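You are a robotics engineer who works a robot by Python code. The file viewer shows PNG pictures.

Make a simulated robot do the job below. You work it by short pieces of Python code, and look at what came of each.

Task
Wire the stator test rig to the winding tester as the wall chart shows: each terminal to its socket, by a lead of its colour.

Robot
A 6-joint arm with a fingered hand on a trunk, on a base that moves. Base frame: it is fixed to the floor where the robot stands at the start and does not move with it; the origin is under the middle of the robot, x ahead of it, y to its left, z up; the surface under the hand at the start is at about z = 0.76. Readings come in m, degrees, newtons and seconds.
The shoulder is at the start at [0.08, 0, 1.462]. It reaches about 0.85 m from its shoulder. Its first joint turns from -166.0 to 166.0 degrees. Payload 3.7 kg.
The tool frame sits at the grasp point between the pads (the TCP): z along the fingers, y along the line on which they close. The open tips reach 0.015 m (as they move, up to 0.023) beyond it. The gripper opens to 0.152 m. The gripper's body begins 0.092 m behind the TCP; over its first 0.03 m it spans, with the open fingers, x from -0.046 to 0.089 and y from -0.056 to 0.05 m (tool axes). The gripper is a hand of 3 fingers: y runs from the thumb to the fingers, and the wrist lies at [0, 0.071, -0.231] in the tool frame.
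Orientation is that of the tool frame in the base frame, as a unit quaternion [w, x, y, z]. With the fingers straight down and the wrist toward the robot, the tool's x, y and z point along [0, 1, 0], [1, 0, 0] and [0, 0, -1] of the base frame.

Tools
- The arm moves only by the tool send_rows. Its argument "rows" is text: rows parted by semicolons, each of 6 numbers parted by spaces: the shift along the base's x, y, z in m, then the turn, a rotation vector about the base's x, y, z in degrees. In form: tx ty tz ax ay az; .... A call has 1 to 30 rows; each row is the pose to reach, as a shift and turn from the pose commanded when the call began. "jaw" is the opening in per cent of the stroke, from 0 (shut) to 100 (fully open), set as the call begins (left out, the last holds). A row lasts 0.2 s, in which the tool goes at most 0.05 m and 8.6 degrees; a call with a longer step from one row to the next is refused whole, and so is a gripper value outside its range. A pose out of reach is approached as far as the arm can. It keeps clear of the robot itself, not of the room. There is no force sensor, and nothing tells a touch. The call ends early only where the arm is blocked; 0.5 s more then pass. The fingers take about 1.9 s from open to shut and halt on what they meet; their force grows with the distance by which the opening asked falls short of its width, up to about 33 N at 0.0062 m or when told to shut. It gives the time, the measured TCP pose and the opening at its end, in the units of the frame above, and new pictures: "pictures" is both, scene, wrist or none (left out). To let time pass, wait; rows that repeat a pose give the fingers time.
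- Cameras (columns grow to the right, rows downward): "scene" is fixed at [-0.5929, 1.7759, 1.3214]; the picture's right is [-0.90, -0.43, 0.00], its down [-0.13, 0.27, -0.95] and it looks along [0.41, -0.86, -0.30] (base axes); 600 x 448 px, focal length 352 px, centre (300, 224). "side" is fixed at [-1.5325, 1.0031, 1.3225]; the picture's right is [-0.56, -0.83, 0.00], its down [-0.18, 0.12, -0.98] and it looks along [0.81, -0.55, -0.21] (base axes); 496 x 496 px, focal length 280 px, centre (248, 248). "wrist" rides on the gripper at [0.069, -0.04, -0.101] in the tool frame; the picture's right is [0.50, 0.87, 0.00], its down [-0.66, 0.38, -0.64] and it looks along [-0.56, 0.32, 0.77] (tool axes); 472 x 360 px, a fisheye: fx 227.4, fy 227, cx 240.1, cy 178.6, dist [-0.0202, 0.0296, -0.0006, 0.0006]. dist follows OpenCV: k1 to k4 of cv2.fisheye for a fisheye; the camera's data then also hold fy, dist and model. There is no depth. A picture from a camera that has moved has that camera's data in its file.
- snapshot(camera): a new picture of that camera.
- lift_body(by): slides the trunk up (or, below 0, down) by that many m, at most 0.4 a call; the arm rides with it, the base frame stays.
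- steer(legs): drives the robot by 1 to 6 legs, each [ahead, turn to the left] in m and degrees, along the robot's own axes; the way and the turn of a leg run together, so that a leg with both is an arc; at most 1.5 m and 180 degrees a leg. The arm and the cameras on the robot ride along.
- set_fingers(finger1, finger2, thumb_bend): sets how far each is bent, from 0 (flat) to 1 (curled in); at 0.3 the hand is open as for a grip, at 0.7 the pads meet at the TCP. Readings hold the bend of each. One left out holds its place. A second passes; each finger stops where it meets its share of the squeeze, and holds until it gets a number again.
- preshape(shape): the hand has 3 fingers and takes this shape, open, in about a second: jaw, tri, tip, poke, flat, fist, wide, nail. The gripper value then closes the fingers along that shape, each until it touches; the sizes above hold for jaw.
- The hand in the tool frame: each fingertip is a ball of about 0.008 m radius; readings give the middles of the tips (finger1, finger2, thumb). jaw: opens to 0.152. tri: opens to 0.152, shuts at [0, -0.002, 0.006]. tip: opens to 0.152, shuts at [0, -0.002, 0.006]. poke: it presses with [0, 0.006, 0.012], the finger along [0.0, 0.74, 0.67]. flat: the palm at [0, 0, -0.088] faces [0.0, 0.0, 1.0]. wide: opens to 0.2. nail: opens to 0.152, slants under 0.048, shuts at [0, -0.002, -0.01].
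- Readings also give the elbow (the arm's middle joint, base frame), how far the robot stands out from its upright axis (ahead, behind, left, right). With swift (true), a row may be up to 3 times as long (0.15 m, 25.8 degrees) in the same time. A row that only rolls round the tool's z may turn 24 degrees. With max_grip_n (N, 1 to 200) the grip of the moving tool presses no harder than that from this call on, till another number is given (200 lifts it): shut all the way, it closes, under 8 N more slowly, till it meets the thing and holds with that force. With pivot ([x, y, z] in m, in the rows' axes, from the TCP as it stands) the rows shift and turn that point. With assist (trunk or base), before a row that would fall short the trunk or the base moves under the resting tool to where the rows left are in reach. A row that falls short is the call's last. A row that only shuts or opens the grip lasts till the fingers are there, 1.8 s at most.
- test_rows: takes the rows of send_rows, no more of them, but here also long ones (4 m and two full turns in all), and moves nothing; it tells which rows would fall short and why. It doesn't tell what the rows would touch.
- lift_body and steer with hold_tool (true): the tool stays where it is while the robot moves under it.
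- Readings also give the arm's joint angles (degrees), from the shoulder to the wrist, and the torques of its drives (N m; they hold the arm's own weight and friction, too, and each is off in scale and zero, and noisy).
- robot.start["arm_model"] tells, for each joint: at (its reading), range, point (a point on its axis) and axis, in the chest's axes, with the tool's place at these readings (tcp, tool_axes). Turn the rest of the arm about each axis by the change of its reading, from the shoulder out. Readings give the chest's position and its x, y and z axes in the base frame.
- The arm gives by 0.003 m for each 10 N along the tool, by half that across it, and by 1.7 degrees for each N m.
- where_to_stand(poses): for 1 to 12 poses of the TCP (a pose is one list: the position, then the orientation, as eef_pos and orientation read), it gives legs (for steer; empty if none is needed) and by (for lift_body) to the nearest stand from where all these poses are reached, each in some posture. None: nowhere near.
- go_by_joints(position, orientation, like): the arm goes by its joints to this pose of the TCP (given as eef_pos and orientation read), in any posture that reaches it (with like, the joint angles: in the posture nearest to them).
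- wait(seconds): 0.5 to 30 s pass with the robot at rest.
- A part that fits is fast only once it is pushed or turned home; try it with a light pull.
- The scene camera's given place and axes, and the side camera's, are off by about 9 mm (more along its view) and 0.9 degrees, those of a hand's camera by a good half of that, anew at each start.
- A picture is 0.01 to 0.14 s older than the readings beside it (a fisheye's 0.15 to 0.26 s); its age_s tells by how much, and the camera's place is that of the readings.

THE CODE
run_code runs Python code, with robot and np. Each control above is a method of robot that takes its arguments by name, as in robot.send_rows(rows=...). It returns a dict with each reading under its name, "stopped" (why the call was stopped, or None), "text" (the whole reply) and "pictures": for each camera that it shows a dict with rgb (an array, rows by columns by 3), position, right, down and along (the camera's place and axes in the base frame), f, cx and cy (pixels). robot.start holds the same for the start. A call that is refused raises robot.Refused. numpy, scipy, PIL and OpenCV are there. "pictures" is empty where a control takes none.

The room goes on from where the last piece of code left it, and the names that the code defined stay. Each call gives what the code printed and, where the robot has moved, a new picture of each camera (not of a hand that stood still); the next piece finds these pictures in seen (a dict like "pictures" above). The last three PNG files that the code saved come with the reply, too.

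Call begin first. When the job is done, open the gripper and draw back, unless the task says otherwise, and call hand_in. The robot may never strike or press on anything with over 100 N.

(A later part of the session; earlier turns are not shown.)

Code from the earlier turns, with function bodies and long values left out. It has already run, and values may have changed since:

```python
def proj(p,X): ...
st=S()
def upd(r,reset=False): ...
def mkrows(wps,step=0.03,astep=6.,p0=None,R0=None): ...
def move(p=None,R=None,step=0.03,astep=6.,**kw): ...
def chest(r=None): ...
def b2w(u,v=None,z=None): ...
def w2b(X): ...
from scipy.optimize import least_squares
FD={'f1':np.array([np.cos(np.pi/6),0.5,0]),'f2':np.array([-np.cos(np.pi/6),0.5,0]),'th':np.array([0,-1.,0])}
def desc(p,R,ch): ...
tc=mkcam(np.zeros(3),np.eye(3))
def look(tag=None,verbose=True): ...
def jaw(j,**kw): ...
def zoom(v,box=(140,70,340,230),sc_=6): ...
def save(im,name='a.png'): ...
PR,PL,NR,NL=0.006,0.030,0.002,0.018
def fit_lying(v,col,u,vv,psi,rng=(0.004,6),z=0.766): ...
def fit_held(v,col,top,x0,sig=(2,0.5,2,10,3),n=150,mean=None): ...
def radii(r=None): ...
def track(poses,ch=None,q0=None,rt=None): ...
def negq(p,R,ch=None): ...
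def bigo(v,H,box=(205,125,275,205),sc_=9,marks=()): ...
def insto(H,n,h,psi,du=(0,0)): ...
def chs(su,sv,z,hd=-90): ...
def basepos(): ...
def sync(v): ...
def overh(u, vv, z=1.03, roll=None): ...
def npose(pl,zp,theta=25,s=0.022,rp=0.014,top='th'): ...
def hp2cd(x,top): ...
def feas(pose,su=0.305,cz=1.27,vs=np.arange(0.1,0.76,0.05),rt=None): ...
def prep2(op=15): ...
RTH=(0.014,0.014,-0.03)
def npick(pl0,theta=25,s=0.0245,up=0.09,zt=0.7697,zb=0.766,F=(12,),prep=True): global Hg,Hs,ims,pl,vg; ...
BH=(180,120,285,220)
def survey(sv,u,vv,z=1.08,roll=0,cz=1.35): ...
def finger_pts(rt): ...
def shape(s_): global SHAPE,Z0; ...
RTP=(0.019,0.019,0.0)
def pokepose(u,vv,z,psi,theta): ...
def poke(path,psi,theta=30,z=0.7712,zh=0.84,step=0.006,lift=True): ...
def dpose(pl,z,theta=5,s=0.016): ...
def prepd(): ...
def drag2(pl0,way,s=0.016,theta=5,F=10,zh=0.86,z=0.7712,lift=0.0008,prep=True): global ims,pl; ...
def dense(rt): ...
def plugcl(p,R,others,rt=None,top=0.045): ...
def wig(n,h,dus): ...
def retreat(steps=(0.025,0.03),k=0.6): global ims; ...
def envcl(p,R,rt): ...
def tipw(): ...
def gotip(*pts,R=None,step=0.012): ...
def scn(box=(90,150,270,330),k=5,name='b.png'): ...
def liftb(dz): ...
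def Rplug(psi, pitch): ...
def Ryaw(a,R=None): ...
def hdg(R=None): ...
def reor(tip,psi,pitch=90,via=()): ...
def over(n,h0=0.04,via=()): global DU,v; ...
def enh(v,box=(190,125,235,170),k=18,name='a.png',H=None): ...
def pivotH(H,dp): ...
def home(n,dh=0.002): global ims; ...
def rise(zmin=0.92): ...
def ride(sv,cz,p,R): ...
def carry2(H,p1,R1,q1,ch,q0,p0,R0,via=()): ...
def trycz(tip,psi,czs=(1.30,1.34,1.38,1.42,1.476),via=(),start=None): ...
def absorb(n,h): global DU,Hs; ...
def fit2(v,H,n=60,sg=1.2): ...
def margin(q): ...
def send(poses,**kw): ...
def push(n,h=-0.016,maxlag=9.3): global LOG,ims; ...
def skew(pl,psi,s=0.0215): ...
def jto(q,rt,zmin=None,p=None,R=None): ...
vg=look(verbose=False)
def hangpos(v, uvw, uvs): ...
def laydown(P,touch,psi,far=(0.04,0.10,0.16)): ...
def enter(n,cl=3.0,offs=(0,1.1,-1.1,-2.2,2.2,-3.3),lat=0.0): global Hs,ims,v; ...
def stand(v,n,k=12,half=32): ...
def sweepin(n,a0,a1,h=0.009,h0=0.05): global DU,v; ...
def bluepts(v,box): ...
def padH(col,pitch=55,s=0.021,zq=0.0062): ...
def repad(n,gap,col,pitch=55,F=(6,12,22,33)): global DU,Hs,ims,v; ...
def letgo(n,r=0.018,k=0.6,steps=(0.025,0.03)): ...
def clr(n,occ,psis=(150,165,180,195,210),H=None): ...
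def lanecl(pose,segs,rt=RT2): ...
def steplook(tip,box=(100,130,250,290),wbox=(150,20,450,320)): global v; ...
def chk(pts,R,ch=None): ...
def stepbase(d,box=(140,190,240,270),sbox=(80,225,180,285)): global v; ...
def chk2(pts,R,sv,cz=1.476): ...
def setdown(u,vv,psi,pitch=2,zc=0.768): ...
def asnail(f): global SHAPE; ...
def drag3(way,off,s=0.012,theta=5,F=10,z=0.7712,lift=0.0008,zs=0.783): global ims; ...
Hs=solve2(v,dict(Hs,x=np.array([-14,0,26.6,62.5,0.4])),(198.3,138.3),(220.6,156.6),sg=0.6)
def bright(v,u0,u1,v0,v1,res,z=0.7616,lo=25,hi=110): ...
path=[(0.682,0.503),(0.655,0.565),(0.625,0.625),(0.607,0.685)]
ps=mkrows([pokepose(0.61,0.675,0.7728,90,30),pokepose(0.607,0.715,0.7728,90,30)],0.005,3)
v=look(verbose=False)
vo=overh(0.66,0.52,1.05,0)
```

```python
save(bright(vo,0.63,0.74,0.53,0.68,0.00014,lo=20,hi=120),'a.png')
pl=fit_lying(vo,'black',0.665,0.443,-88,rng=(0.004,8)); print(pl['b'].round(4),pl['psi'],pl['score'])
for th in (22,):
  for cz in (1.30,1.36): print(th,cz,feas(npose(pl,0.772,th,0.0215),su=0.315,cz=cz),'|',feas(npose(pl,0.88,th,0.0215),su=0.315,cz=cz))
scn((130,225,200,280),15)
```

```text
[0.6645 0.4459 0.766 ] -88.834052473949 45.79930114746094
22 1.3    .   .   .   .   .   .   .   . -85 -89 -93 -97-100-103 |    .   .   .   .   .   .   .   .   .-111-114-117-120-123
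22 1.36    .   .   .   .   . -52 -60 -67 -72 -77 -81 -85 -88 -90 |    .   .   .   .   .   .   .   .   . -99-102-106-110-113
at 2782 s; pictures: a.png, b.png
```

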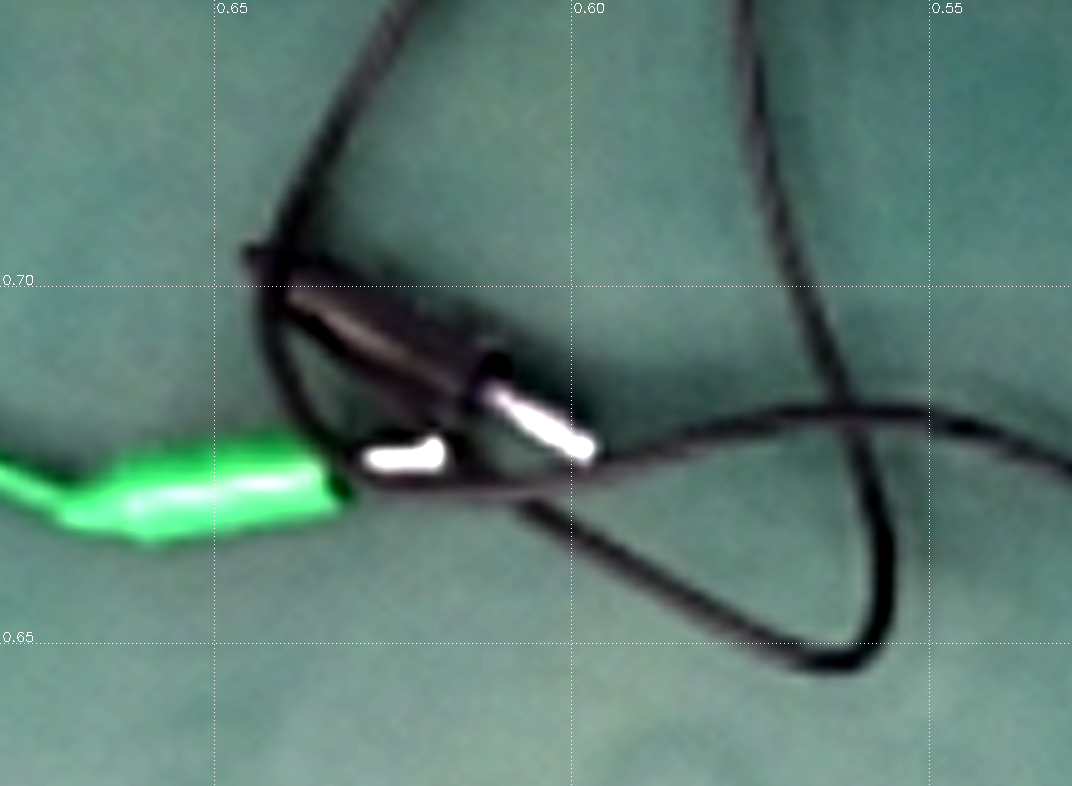

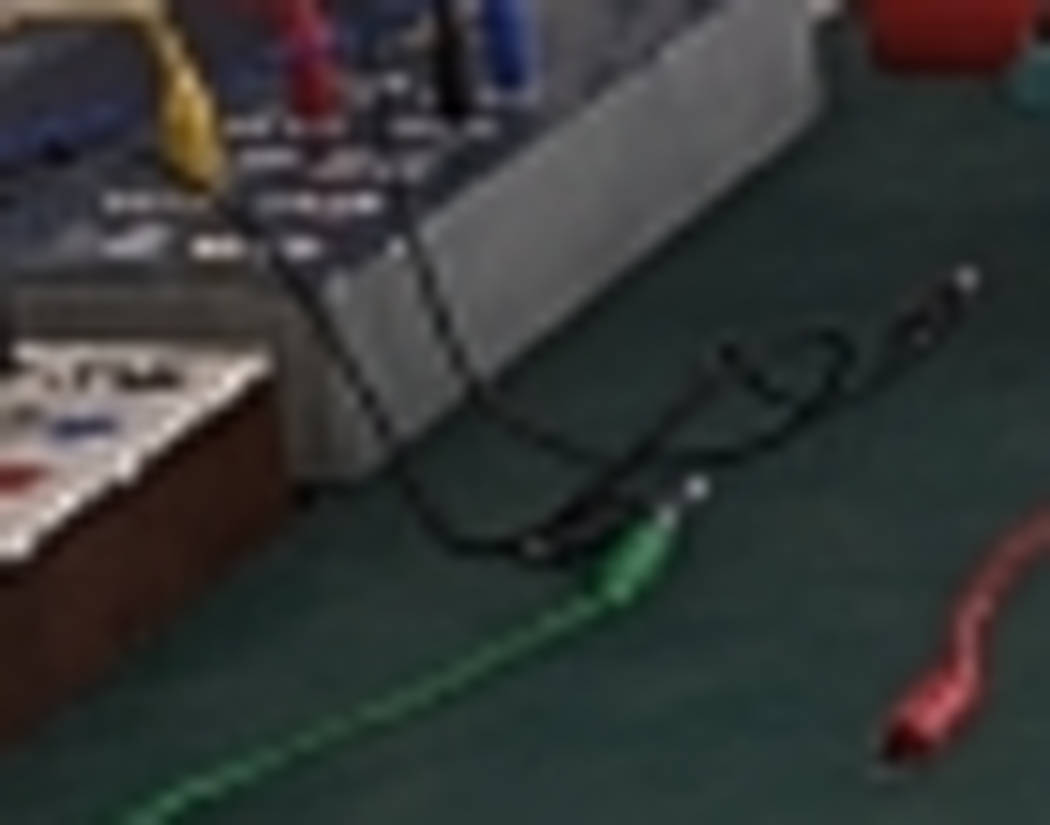

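```python
prep2(); ride(0.60,1.36,*npose(pl,0.89,22,0.0205)); v=look()
if v['nf']>=3: sync(v)
pl=fit_lying(v,'black',pl['b'][0],pl['b'][1],pl['psi'],rng=(0.003,5)); print(pl['b'].round(4),pl['psi'],pl['score'])
npick(pl,theta=22,s=0.021,up=0.10,zt=0.7697)
```

```text
base {'u': 0.317, 'v': 0.523, 'hd': 90.3, 'su': 0.315, 'sv': 0.599, 'z': 1.364}
loc n=6 med px 0.04 true-cmd mm [-0.7  0.2 -1.4] deg [-0.1  -0.06 -0.08] true-read [ 0.7 -0.   0.2]
[0.6656 0.4455 0.766 ] -87.50863739793598 44.81211471557617
{'margin': np.float64(19.6), 'jump': np.float64(4.1), 'q': array([ 89.,   9.,   0.,  71., -62., -85., -82.]), 'cl': {'arm': (0.126, 'tester'), 'fing': (0.002, 'table'), 'body': (0.071, 'table')}}
plug [0.6652 0.4459 0.766 ] -88.1 36 nf 2
offset [-0.3  0.5 -0.3] plug [0.6647 0.4461 0.766 ] -87.7 41
lag 0.6 torque -0.8
 close 8 [(10.7, -8.0), (17.7, -8.9)]
on table [-3.9  0.2 20.7 68.  -7.6] 30
[(9.1, -1.7), (15.2, -0.5), (-28.8, -40.7)]
held [-8.8 -0.  24.  68.3 -4.3] 33 [(9.1, -1.7), (15.2, -0.5)]
at 2827 s; pictures: scene, wrist, side, b.png, a.png
```

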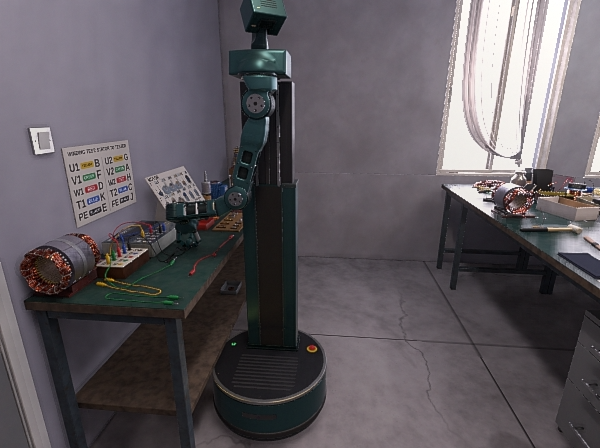

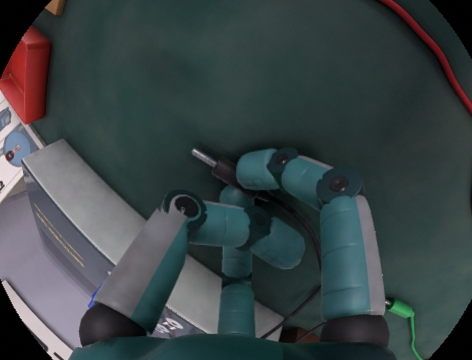

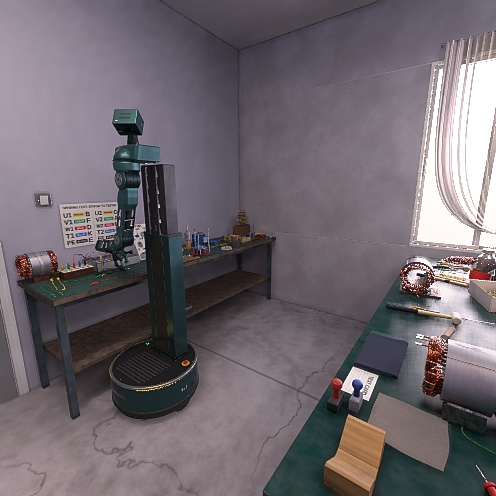

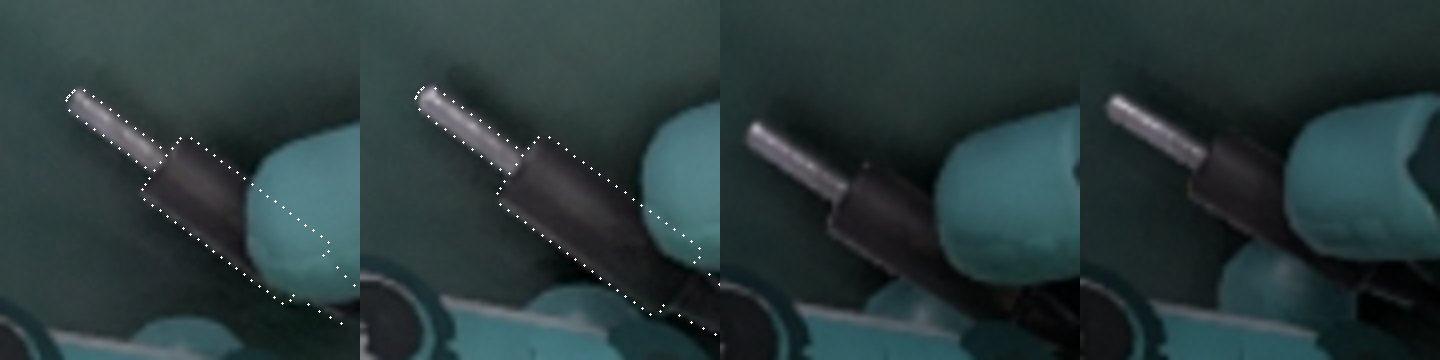

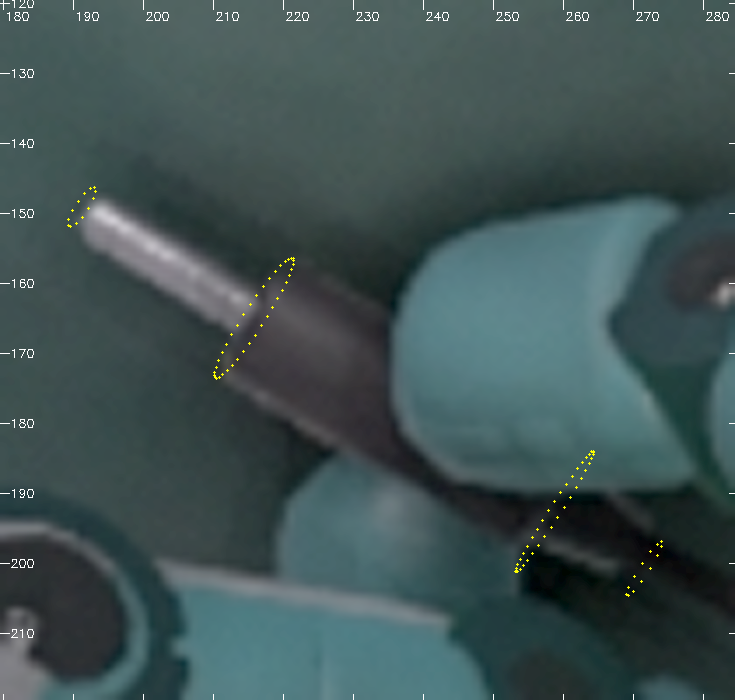

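```python
print(np.array(st.r['fingertips']).round(4),FD)
```

```text
[[ 0.0078  0.0046 -0.0017]
 [-0.013   0.0079 -0.0005]
 [-0.0008  0.0288 -0.0407]] {'f1': array([0.8660254, 0.5      , 0.       ]), 'f2': array([-0.8660254,  0.5      ,  0.       ]), 'th': array([ 0., -1.,  0.])}
at 2827 s; pictures: none, as the robot has not moved
```

```python
def fit3(v,H,n=100,sg=0.8):
    tp=np.array(st.r['fingertips'])[:2]*1000; m=np.array(H['x']); m[1]=tp[:,0].mean(); dd=tp[0]-tp[1]; m[4]=-0.8+0.85*np.degrees(np.arctan2(dd[1],dd[0]))
    H2=fit_held(v,H['col'],'th',m,sig=(3,0.2,2,6,sg),n=n); H2['g0']=m[4]; H2['l0']=m[1]; print('prior',m[[1,4]].round(1),'held',H2['x'].round(1),round(H2['score'])); return H2
def solve3(v,H,tip_uv,face_uv,sg=0.8):
    m=np.array(H['x']); g0=H.get('g0',0); l0=H.get('l0',0)
    def res(x):
        c,d,P=hp2cd(x,'th'); return np.r_[(proj(tc,c+d*NL)-tip_uv)/0.4,(proj(tc,c)-face_uv)/0.7,(x[0]-m[0])/1.0,(x[1]-l0)/0.4,(x[2]-m[2])/2,(x[3]-m[3])/5,(x[4]-g0)/sg]
    o=least_squares(res,m); c,d,P=hp2cd(o.x,'th'); print('held',o.x.round(1)); return dict(H,x=o.x,c=c,d=d,P=P,tip=c+d*NL)
Hs=fit3(vg,dict(Hs,x=np.array([-12.5,0,26,65,-7.])))
move(st.p+[0,0,0.05],step=0.01); v=look(); print(radii()); save(bigo(v,Hs,BH,7),'a.png')
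Ht=dict(Hs)
while Ht['x'][3]>55: Ht=pivotH(Ht,2)
for H_ in (Hs,Ht):
  for ps_ in (195,205,215,225,235):
    p,R=insto(H_,'E',-0.020,ps_); print(round(H_['x'][3]),ps_,plugcl(p,R,['D','K','J']),envcl(p,R,RTH),[desc(p,R,chs(0.315,sv,1.36,90)) for sv in (0.2,0.35,0.5)])
```

```text
prior [-2.6 -8.5] held [-13.1  -2.5  26.3  65.1  -7.6] 32
loc n=5 med px 0.02 true-cmd mm [0.1 0.3 0.4] deg [-0.16 -0.08 -0.27] true-read [ 0.7 -0.5 -0.1]
[(9.1, -1.7), (15.2, -0.5), (-28.8, -40.7)]
65 195 {'D': np.float64(18.4), 'K': np.float64(1.4), 'J': np.float64(2.5)} {'tester': -7} ['14,-63,-15 e67', '21,-72,-37 e72', '25,-75,-59 e59']
65 205 {'D': np.float64(21.9), 'K': np.float64(0.2), 'J': np.float64(8.8)} {'tester': -7} ['19,-66,-31 e63', '24,-74,-51 e65', '26,-76,-72 e46']
65 215 {'D': np.float64(25.3), 'K': np.float64(-6.3), 'J': np.float64(15.5)} {'tester': -7, 'mchart': 9} ['23,-68,-46 e55', '26,-76,-64 e54', '-']
65 225 {'D': np.float64(28.2), 'K': np.float64(-8.7), 'J': np.float64(22.0)} {'tester': -7, 'mchart': -16} ['26,-68,-60 e42', '27,-74,-78 e38', '-']
65 235 {'D': np.float64(30.7), 'K': np.float64(-3.5), 'J': np.float64(28.0)} {'tester': -7, 'mchart': -31} ['-', '-', '-']
53 195 {'D': np.float64(13.5), 'K': np.float64(-2.1), 'J': np.float64(4.0)} {'tester': 3} ['7,-78,-3 e67', '11,-84,-23 e75', '13,-86,-43 e67']
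53 205 {'D': np.float64(18.6), 'K': np.float64(5.5), 'J': np.float64(5.0)} {'tester': 3} ['10,-79,-17 e64', '13,-85,-36 e70', '14,-85,-56 e58']
53 215 {'D': np.float64(22.3), 'K': np.float64(3.8), 'J': np.float64(9.0)} {'tester': 3, 'mchart': 27} ['12,-79,-30 e59', '14,-86,-48 e64', '14,-83,-68 e47']
53 225 {'D': np.float64(25.2), 'K': np.float64(-1.9), 'J': np.float64(14.6)} {'tester': 3, 'mchart': 7} ['13,-79,-43 e51', '14,-85,-61 e54', '14,-76,-80 e28']
53 235 {'D': np.float64(27.8), 'K': np.float64(-5.0), 'J': np.float64(20.5)} {'tester': 3, 'mchart': -7} ['14,-76,-56 e39', '14,-81,-73 e41', '-']
at 2829 s; pictures: scene, wrist, side, a.png
```

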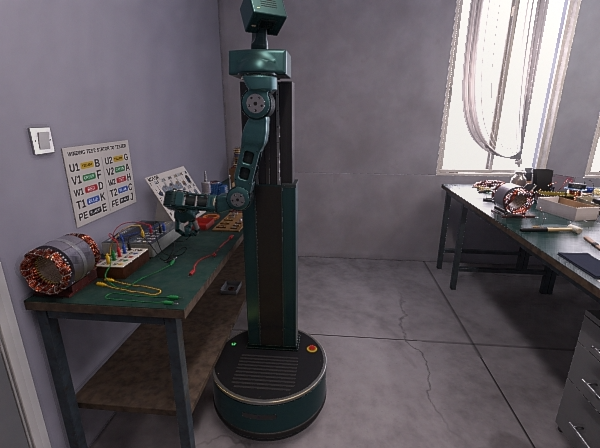

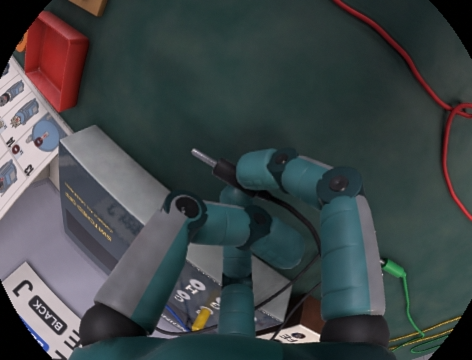

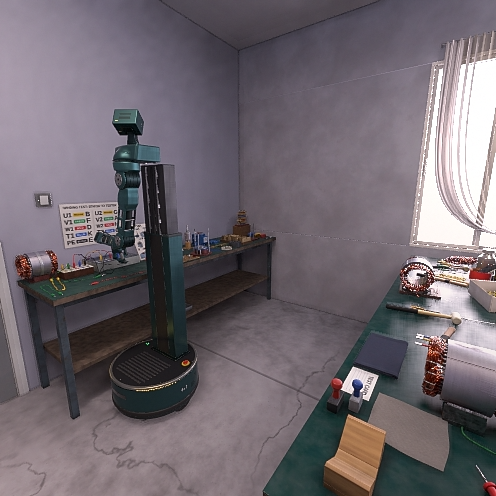

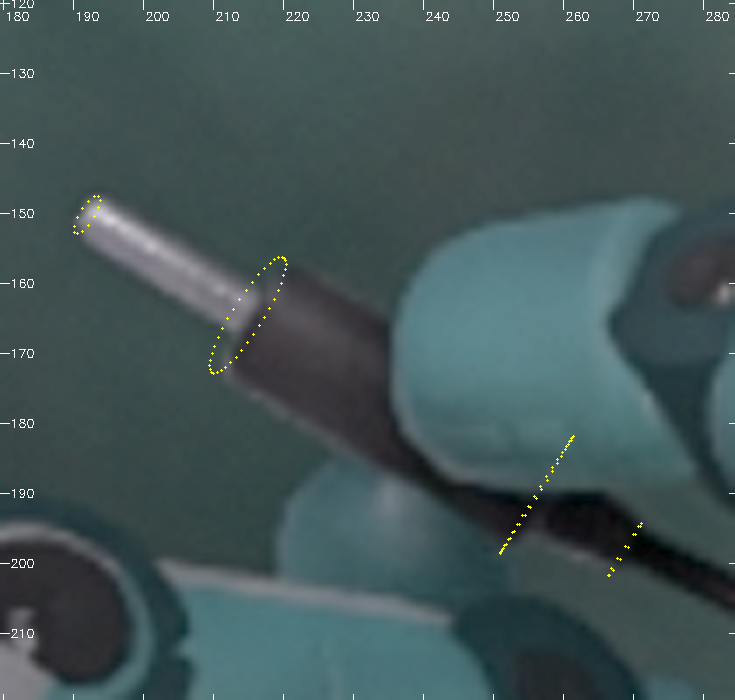

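```python
def chk3(pts,R,sv,cz=1.476):
    ch=chs(0.315,sv,cz,90); p0=b2w(*pts[0])-R@Hs['tip']; q0=negq(p0,R,ch)
    if q0 is None: return None
    ps=mkrows([(b2w(np.array(x,float))-R@Hs['tip'],R) for x in pts[1:]],0.015,p0=p0,R0=R); tr=track(ps,ch,q0,RTH)
    return None if not tr else (round(min(tr['margin'],margin(q0))),round(tr['jump']),min(tr['cl'].values()),tr['q'])
pts=[(0.74,0.48,1.08),(0.945,0.50,1.21),(0.95,0.45,1.11),(0.93,0.42,1.04)]
for sv in (0.40,0.50):
  for psi in (-100,-80,-60,-45):
    for pit in (0,20,40):
        print(sv,psi,pit,chk3(pts,Rplug(psi,pit),sv))
```

```text
0.4 -100 0 None
0.4 -100 20 None
0.4 -100 40 None
0.4 -80 0 None
0.4 -80 20 None
0.4 -80 40 None
0.4 -60 0 None
0.4 -60 20 None
0.4 -60 40 None
0.4 -45 0 None
0.4 -45 20 None
0.4 -45 40 None
0.5 -100 0 None
0.5 -100 20 None
0.5 -100 40 None
0.5 -80 0 None
0.5 -80 20 None
0.5 -80 40 None
0.5 -60 0 None
0.5 -60 20 None
0.5 -60 40 None
0.5 -45 0 (18, 6, (0.036, 'wall'), array([  79.,   49.,    0.,   35.,  -69.,  -70., -109.]))
0.5 -45 20 None
0.5 -45 40 None
at 2829 s; pictures: none, as the robot has not moved
```

```python
pts=[(0.74,0.48,1.08),(0.935,0.50,1.21),(0.94,0.45,1.11),(0.925,0.42,1.04)]
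for sv in (0.42,0.50,0.56):
  for psi in (-60,-50,-40,-30):
    for pit in (-10,0,10,20):
        o=chk3(pts,Rplug(psi,pit),sv)
        if o: print(sv,psi,pit,o)
```

```text
0.42 -40 -10 (17, 5, (0.066, 'wall'), array([ 68.,  47.,   0.,  31., -81., -73., -95.]))
0.42 -40 0 (14, 6, (0.054, 'wall'), array([  71.,   48.,    0.,   36.,  -69.,  -73., -108.]))
0.42 -40 10 (11, 8, (0.038, 'wall'), array([  74.,   53.,    0.,   33.,  -58.,  -73., -116.]))
0.42 -30 -10 (25, 4, (0.074, 'wall'), array([  69.,   34.,    0.,   56.,  -76.,  -65., -110.]))
0.42 -30 0 (21, 4, (0.067, 'wall'), array([  72.,   38.,    0.,   57.,  -64.,  -67., -123.]))
0.42 -30 10 (16, 5, (0.05, 'wall'), array([  75.,   43.,    0.,   53.,  -53.,  -70., -132.]))
0.42 -30 20 (10, 7, (0.029, 'wall'), array([  77.,   51.,    0.,   43.,  -44.,  -71., -137.]))
0.5 -40 -10 (26, 4, (0.066, 'wall'), array([  77.,   38.,    0.,   48.,  -78.,  -67., -106.]))
0.5 -40 0 (22, 4, (0.054, 'wall'), array([  79.,   41.,    0.,   50.,  -65.,  -68., -118.]))
0.5 -40 10 (16, 5, (0.038, 'wall'), array([  82.,   47.,    0.,   46.,  -55.,  -70., -127.]))
0.5 -40 20 (10, 7, (0.02, 'wall'), array([  85.,   55.,    0.,   34.,  -46.,  -69., -131.]))
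0.5 -30 -10 (29, 3, (0.074, 'wall'), array([  79.,   29.,    0.,   65.,  -73.,  -57., -117.]))
0.5 -30 0 (21, 4, (0.067, 'wall'), array([  81.,   33.,    0.,   65.,  -59.,  -61., -131.]))
0.5 -30 10 (15, 4, (0.05, 'wall'), array([  83.,   39.,    0.,   61.,  -48.,  -65., -141.]))
0.5 -30 20 (11, 6, (0.029, 'wall'), array([  86.,   47.,    0.,   50.,  -40.,  -68., -146.]))
0.56 -50 -10 (24, 5, (0.05, 'wall'), array([ 82.,  49.,   0.,  26., -82., -69., -93.]))
0.56 -50 0 (21, 6, (0.039, 'wall'), array([  84.,   50.,    0.,   32.,  -69.,  -69., -107.]))
0.56 -50 10 (16, 7, (0.025, 'wall'), array([  87.,   57.,    0.,   24.,  -59.,  -67., -114.]))
0.56 -40 -10 (33, 4, (0.066, 'wall'), array([  84.,   35.,    0.,   54.,  -76.,  -61., -110.]))
0.56 -40 0 (24, 4, (0.054, 'wall'), array([  86.,   39.,    0.,   54.,  -63.,  -63., -123.]))
0.56 -40 10 (18, 5, (0.038, 'wall'), array([  88.,   45.,    0.,   49.,  -52.,  -65., -132.]))
0.56 -40 20 (13, 6, (0.02, 'wall'), array([  91.,   54.,    0.,   36.,  -44.,  -66., -137.]))
0.56 -30 -10 (24, 3, (0.074, 'wall'), array([  86.,   28.,    0.,   67.,  -69.,  -50., -122.]))
0.56 -30 0 (16, 4, (0.067, 'wall'), array([  88.,   32.,    0.,   67.,  -55.,  -55., -137.]))
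0.56 -30 10 (10, 4, (0.05, 'wall'), array([  90.,   39.,    0.,   62.,  -44.,  -61., -146.]))
0.56 -30 20 (5, 5, (0.029, 'wall'), array([  92.,   47.,    0.,   51.,  -37.,  -65., -152.]))
at 2829 s; pictures: none, as the robot has not moved
```

```python
liftb(1.477-chest()[0][2]); gotip((0.72,0.48,1.03),R=Rplug(-55,0),step=0.008); scn((110,190,220,290),9,'a.png')
d=0.42-basepos()['sv']; print(chk3([(0.72,0.48,1.03),(0.76,0.48,1.09)],st.R,0.42))
r=robot.steer(legs=[[float(d),0]],hold_tool=True); upd(r,True); print(r['stopped'],basepos(),tipw().round(3),radii()[:2])
gotip((0.78,0.49,1.12),R=Rplug(-40,0),step=0.008); v=look(); scn((100,150,220,290),8)
```

```text
chest 1.476 [0.673 0.424 0.931] [(9.1, -1.7), (15.2, -0.5)]
[0.72 0.48 1.03] [  78.   11.    0.   99.  -67.  -90. -128.] [(9.1, -1.7), (15.2, -0.5)]
(6, 2, (0.211, 'wall'), array([  56.,   32.,    0.,   79.,  -73., -109., -122.]))
None {'u': np.float64(0.315), 'v': np.float64(0.34), 'hd': 90.2, 'su': np.float64(0.317), 'sv': np.float64(0.417), 'z': np.float64(1.477)} [0.72  0.477 1.031] [(9.1, -1.7), (15.2, -0.5)]
[0.78 0.49 1.12] [  55.   28.    0.   92.  -70. -100. -135.] [(9.1, -1.7), (15.2, -0.5)]
loc n=5 med px 0.03 true-cmd mm [-0.3  1.4 -0.2] deg [-0.16 -0.14  0.04] true-read [-0.3  0.6 -0. ]
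at 2842 s; pictures: scene, wrist, side, a.png, b.png
```

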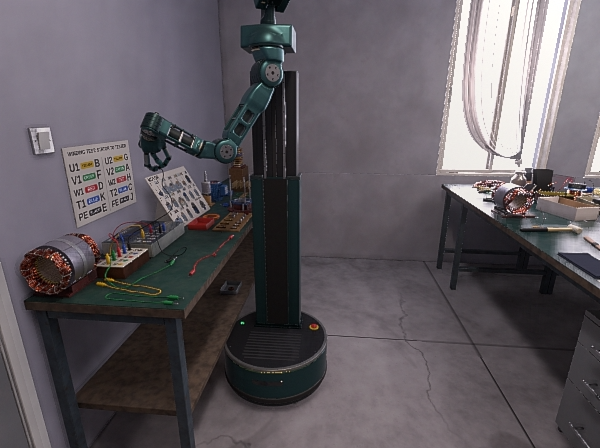

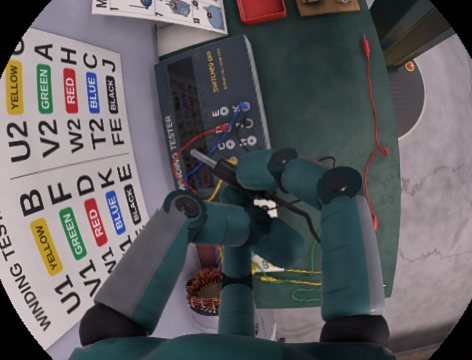

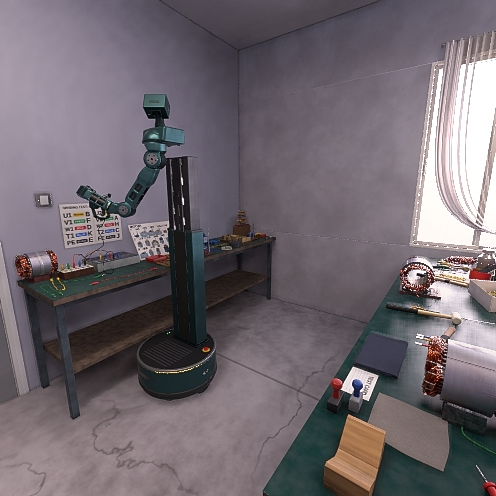

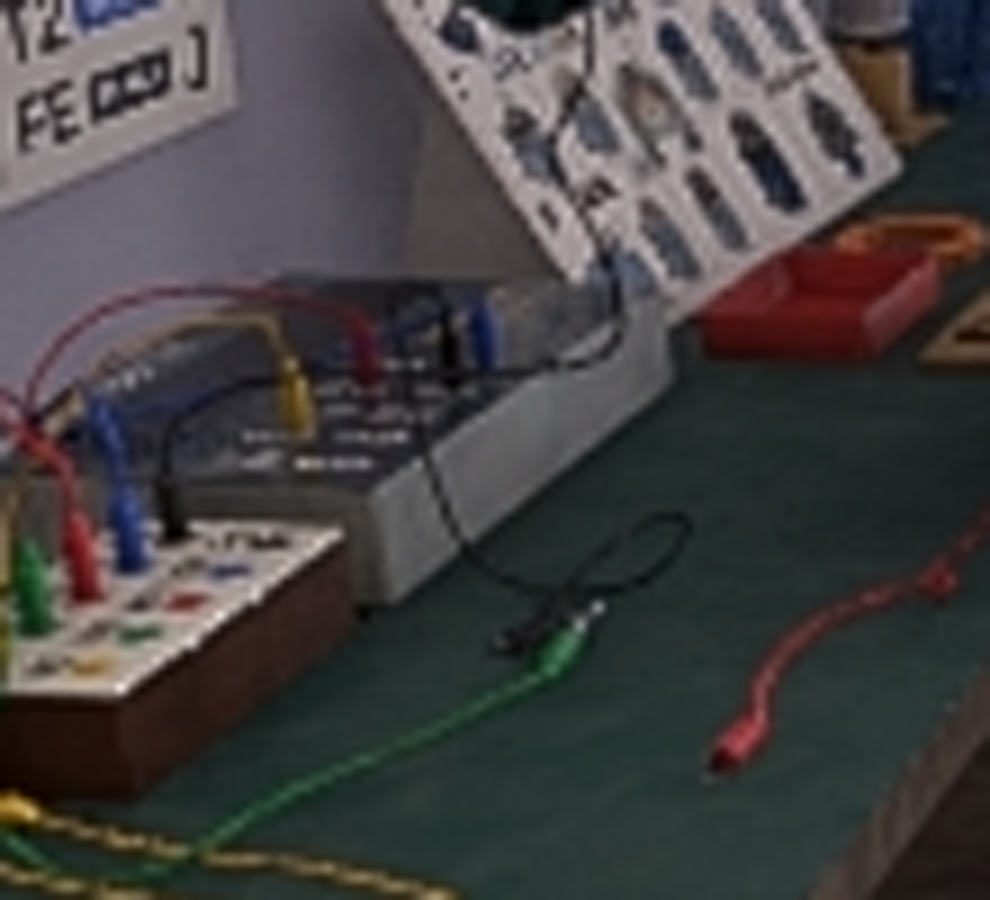

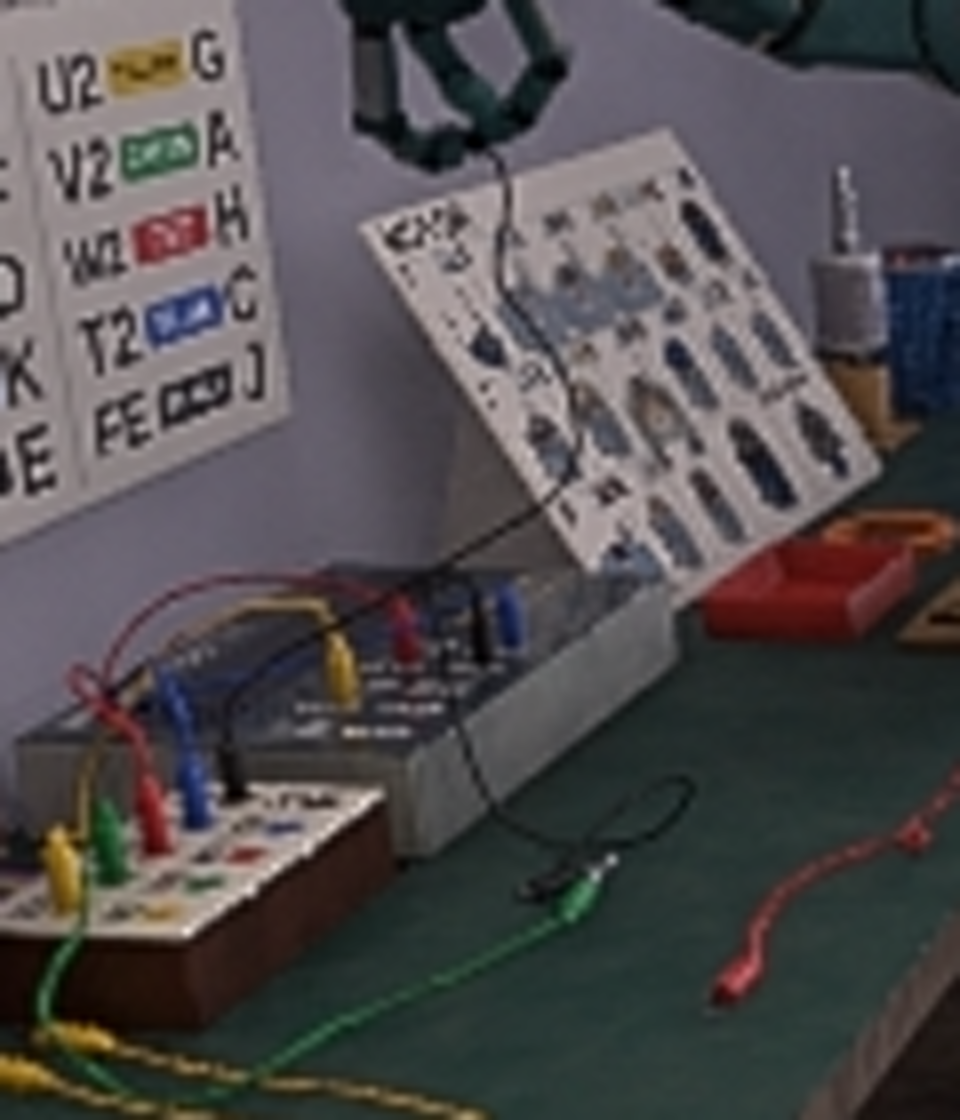

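```python
gotip((0.935,0.50,1.22),step=0.008); scn((90,130,210,290),6,'a.png'); gotip((0.945,0.46,1.11),step=0.008); v=look(); scn((90,150,210,290),7)
```

```text
[0.935 0.5   1.22 ] [  64.   61.    0.   48.  -66.  -89. -128.] [(9.1, -1.7), (15.2, -0.5)]
[0.945 0.46  1.11 ] [  68.   57.    0.   32.  -68.  -78. -111.] [(9.1, -1.7), (15.2, -0.5)]
loc n=8 med px 0.04 true-cmd mm [ 0.   1.  -0.8] deg [ 0.01 -0.05 -0.07] true-read [ 0.8 -0.5  0.1]
at 2852 s; pictures: scene, wrist, side, a.png, b.png
```

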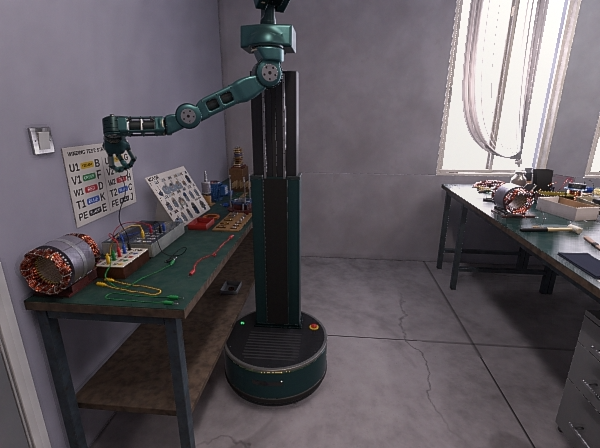

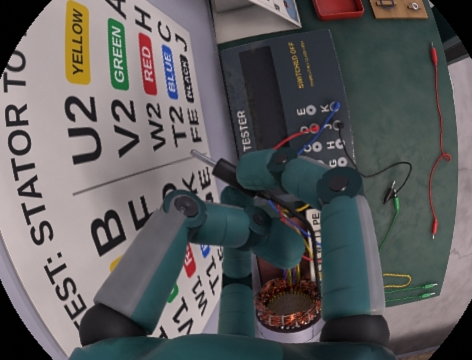

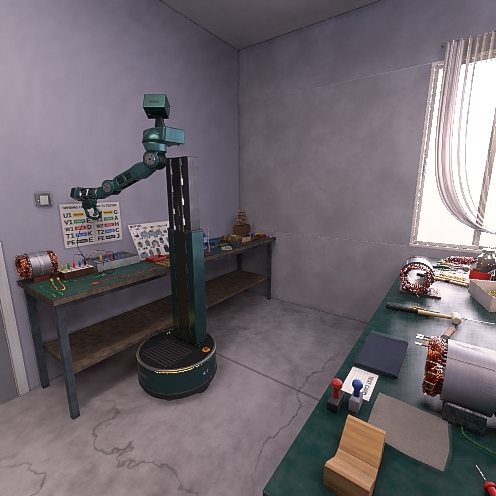

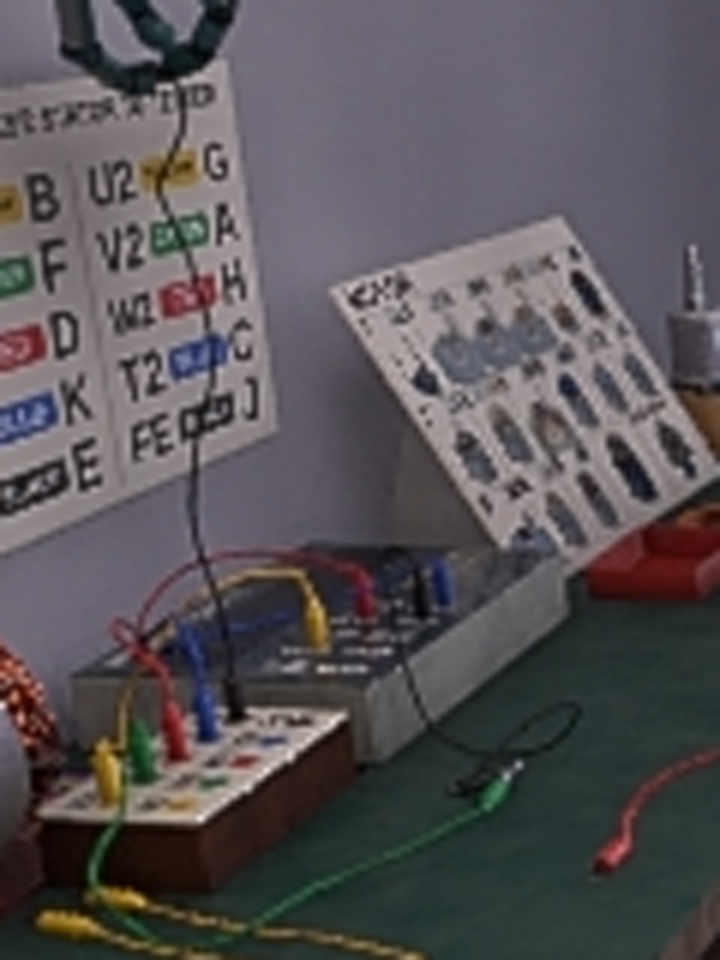

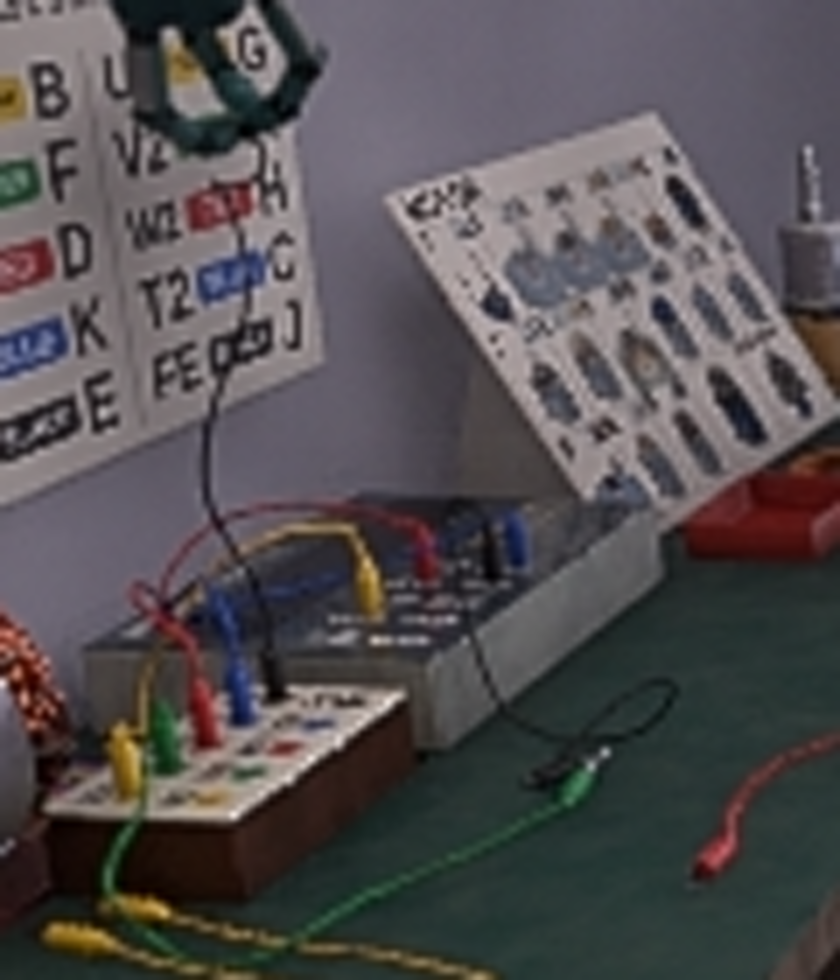

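```python
gotip((0.925,0.43,1.05),step=0.008); liftb(-0.08); print(tipw()); trycz((0.87,0.42,0.905),205,czs=(1.32,1.36,1.396)); scn((90,170,210,290),8)
```

```text
[0.925 0.43  1.05 ] [  70.   49.    0.   38.  -68.  -75. -109.] [(9.1, -1.7), (15.2, -0.5)]
chest 1.397 [0.924 0.431 0.97 ] [(9.1, -1.7), (15.2, -0.5)]
[0.92405691 0.43069278 0.97037317]
1.32 {'margin': np.float64(7.7), 'jump': np.float64(4.0), 'q': array([ 108.,   28.,    0.,   85.,   26., -103.,  -49.]), 'cl': {'arm': (0.073, 'mchart'), 'fing': (0.056, 'mchart'), 'body': (0.022, 'mchart')}}
1.36 {'margin': np.float64(13.5), 'jump': np.float64(4.1), 'q': array([108.,  26.,   0.,  78.,  25., -96., -52.]), 'cl': {'arm': (0.073, 'mchart'), 'fing': (0.056, 'mchart'), 'body': (0.022, 'mchart')}}
1.396 {'margin': np.float64(18.8), 'jump': np.float64(4.3), 'q': array([108.,  26.,   0.,  71.,  25., -89., -55.]), 'cl': {'arm': (0.073, 'mchart'), 'fing': (0.056, 'mchart'), 'body': (0.022, 'mchart')}}
at 2856 s; pictures: scene, wrist, side, b.png
```

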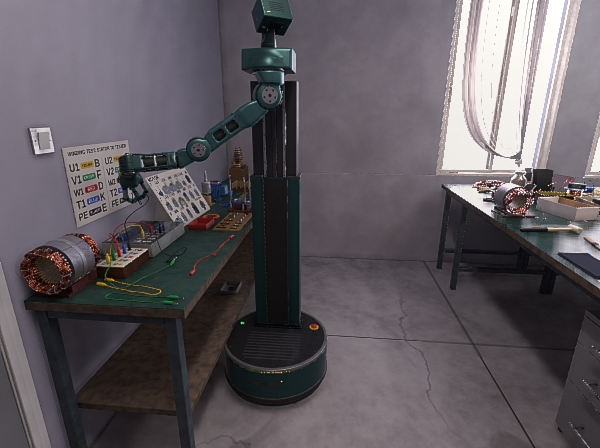

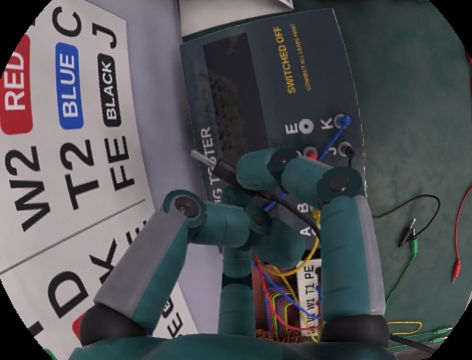

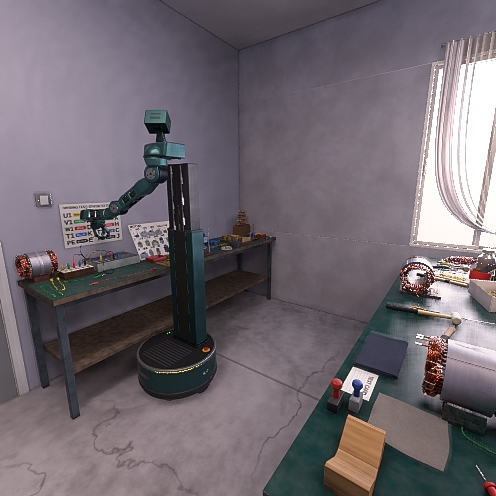

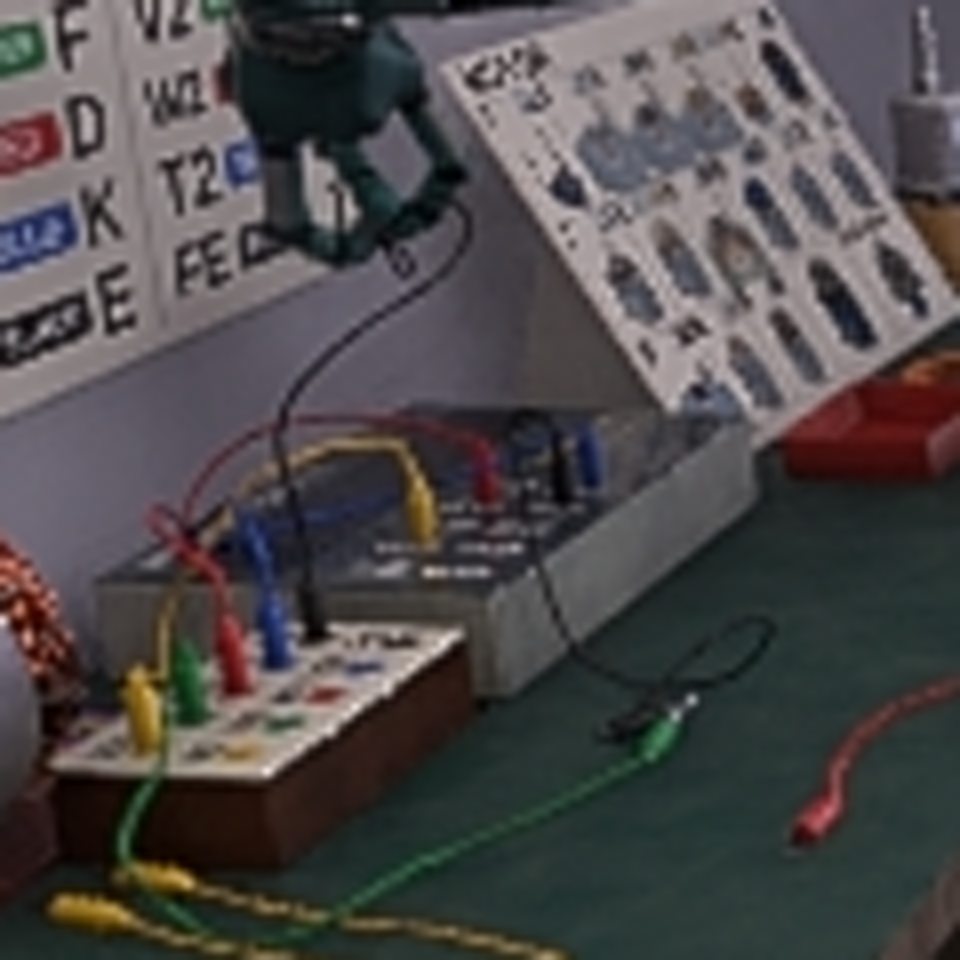

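```python
reor((0.875,0.43,0.91),203); v=look(); 
if v['nf']>=5: sync(v)
scn((90,170,210,290),8); save(bigo(v,Hs,BH,7),'a.png')
```

```text
[0.875 0.43  0.91 ] [106.  25.   0.  73.  24. -89. -51.] [(9.1, -1.7), (15.2, -0.5)]
loc n=3 med px 0.04 true-cmd mm [0.6 0.2 0.1] deg [-0.08 -0.03  0.2 ] true-read [ 0.  -1.2  0.9]
at 2863 s; pictures: scene, wrist, side, b.png, a.png
```

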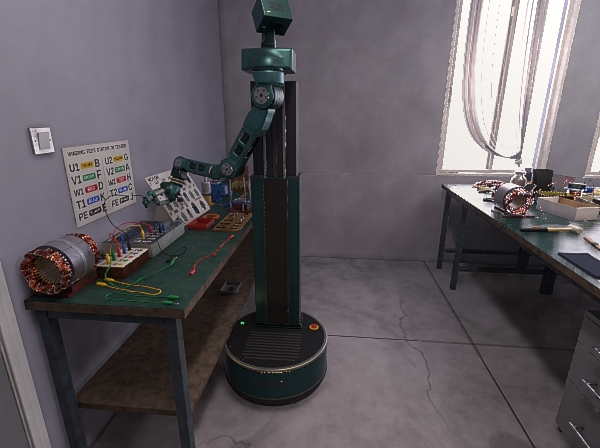

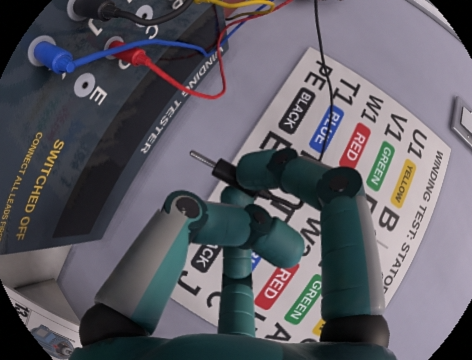

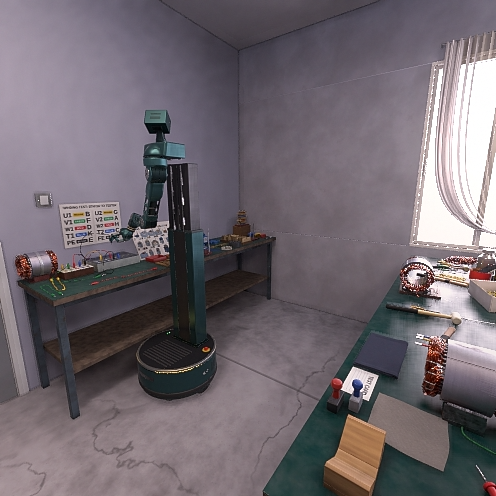

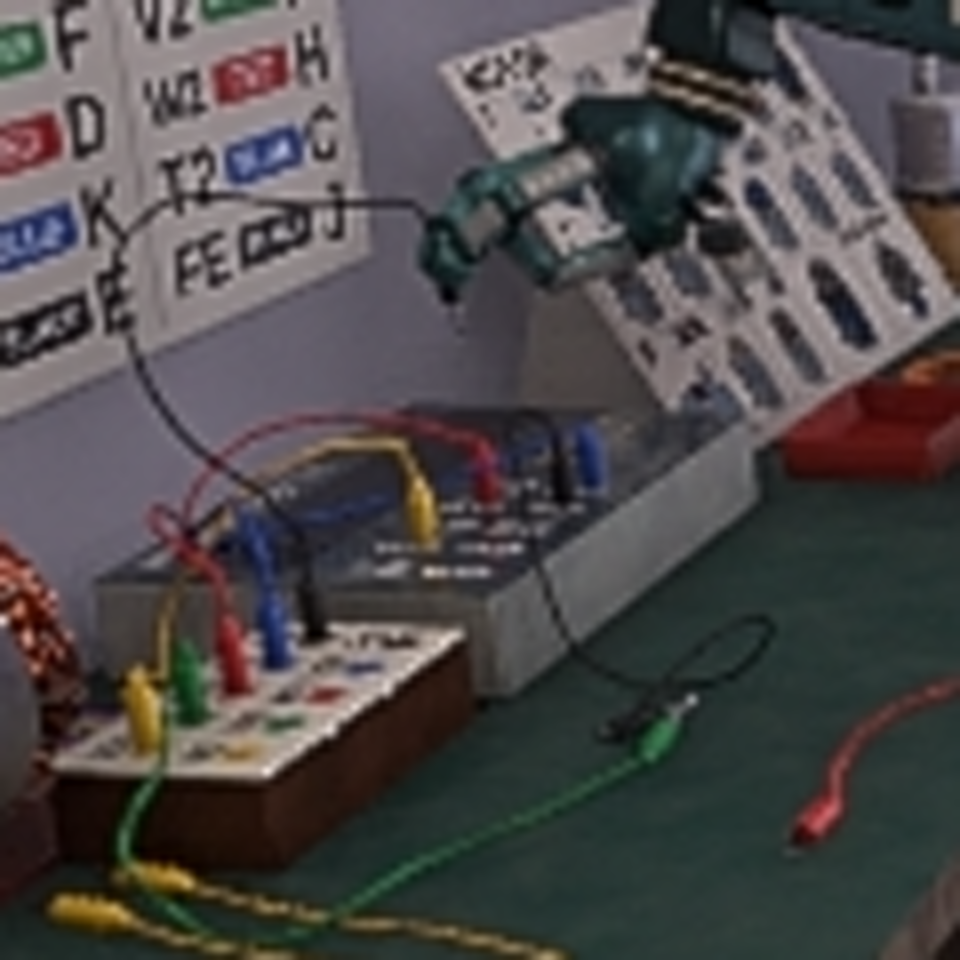

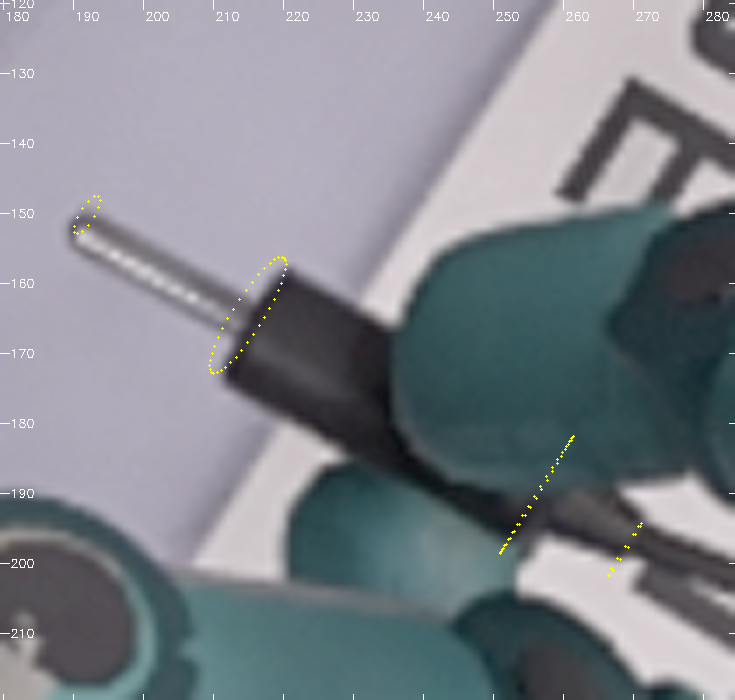

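```python
Hs=solve3(v,Hs,(189.6,151.6),(215.6,165.6)); enh(v,box=(182,137,227,182),H=Hs,name='b.png'); PSI=203
for h in (0.005,-0.005,-0.012): print(h,plugcl(*insto(Hs,'E',h,PSI),['D','K','J']),envcl(*insto(Hs,'E',h,PSI),RTH))
over('E',0.05)
```

```text
held [-13.5  -2.4  25.2  69.1  -8. ]
0.005 {'D': np.float64(27.0), 'K': np.float64(9.4), 'J': np.float64(20.4)} {'tester': 14}
-0.005 {'D': np.float64(26.2), 'K': np.float64(3.6), 'J': np.float64(15.3)} {'tester': 4}
-0.012 {'D': np.float64(26.2), 'K': np.float64(-0.1), 'J': np.float64(12.9)} {'tester': -3}
11 {'margin': np.float64(20.6), 'jump': np.float64(9.7), 'q': array([109.,  26.,   0.,  46.,  32., -68., -71.]), 'cl': {'arm': (0.033, 'mchart'), 'fing': (0.003, 'tester'), 'body': (0.023, 'tester')}}
loc n=5 med px 0.09 true-cmd mm [ 2.1 -0.2 -0.9] deg [-0.2   0.08  0.01] true-read [ 1.9  0.5 -0.3]
[(9.1, -1.7), (15.2, -0.5), (-28.8, -40.7)]
loc n=4 med px 0.06 true-cmd mm [-0.3  0.3  0.4] deg [-0.01  0.02 -0.12] true-read [ 1.6 -0.5 -0.5]
at 2868 s; pictures: scene, wrist, side, b.png, a.png
```

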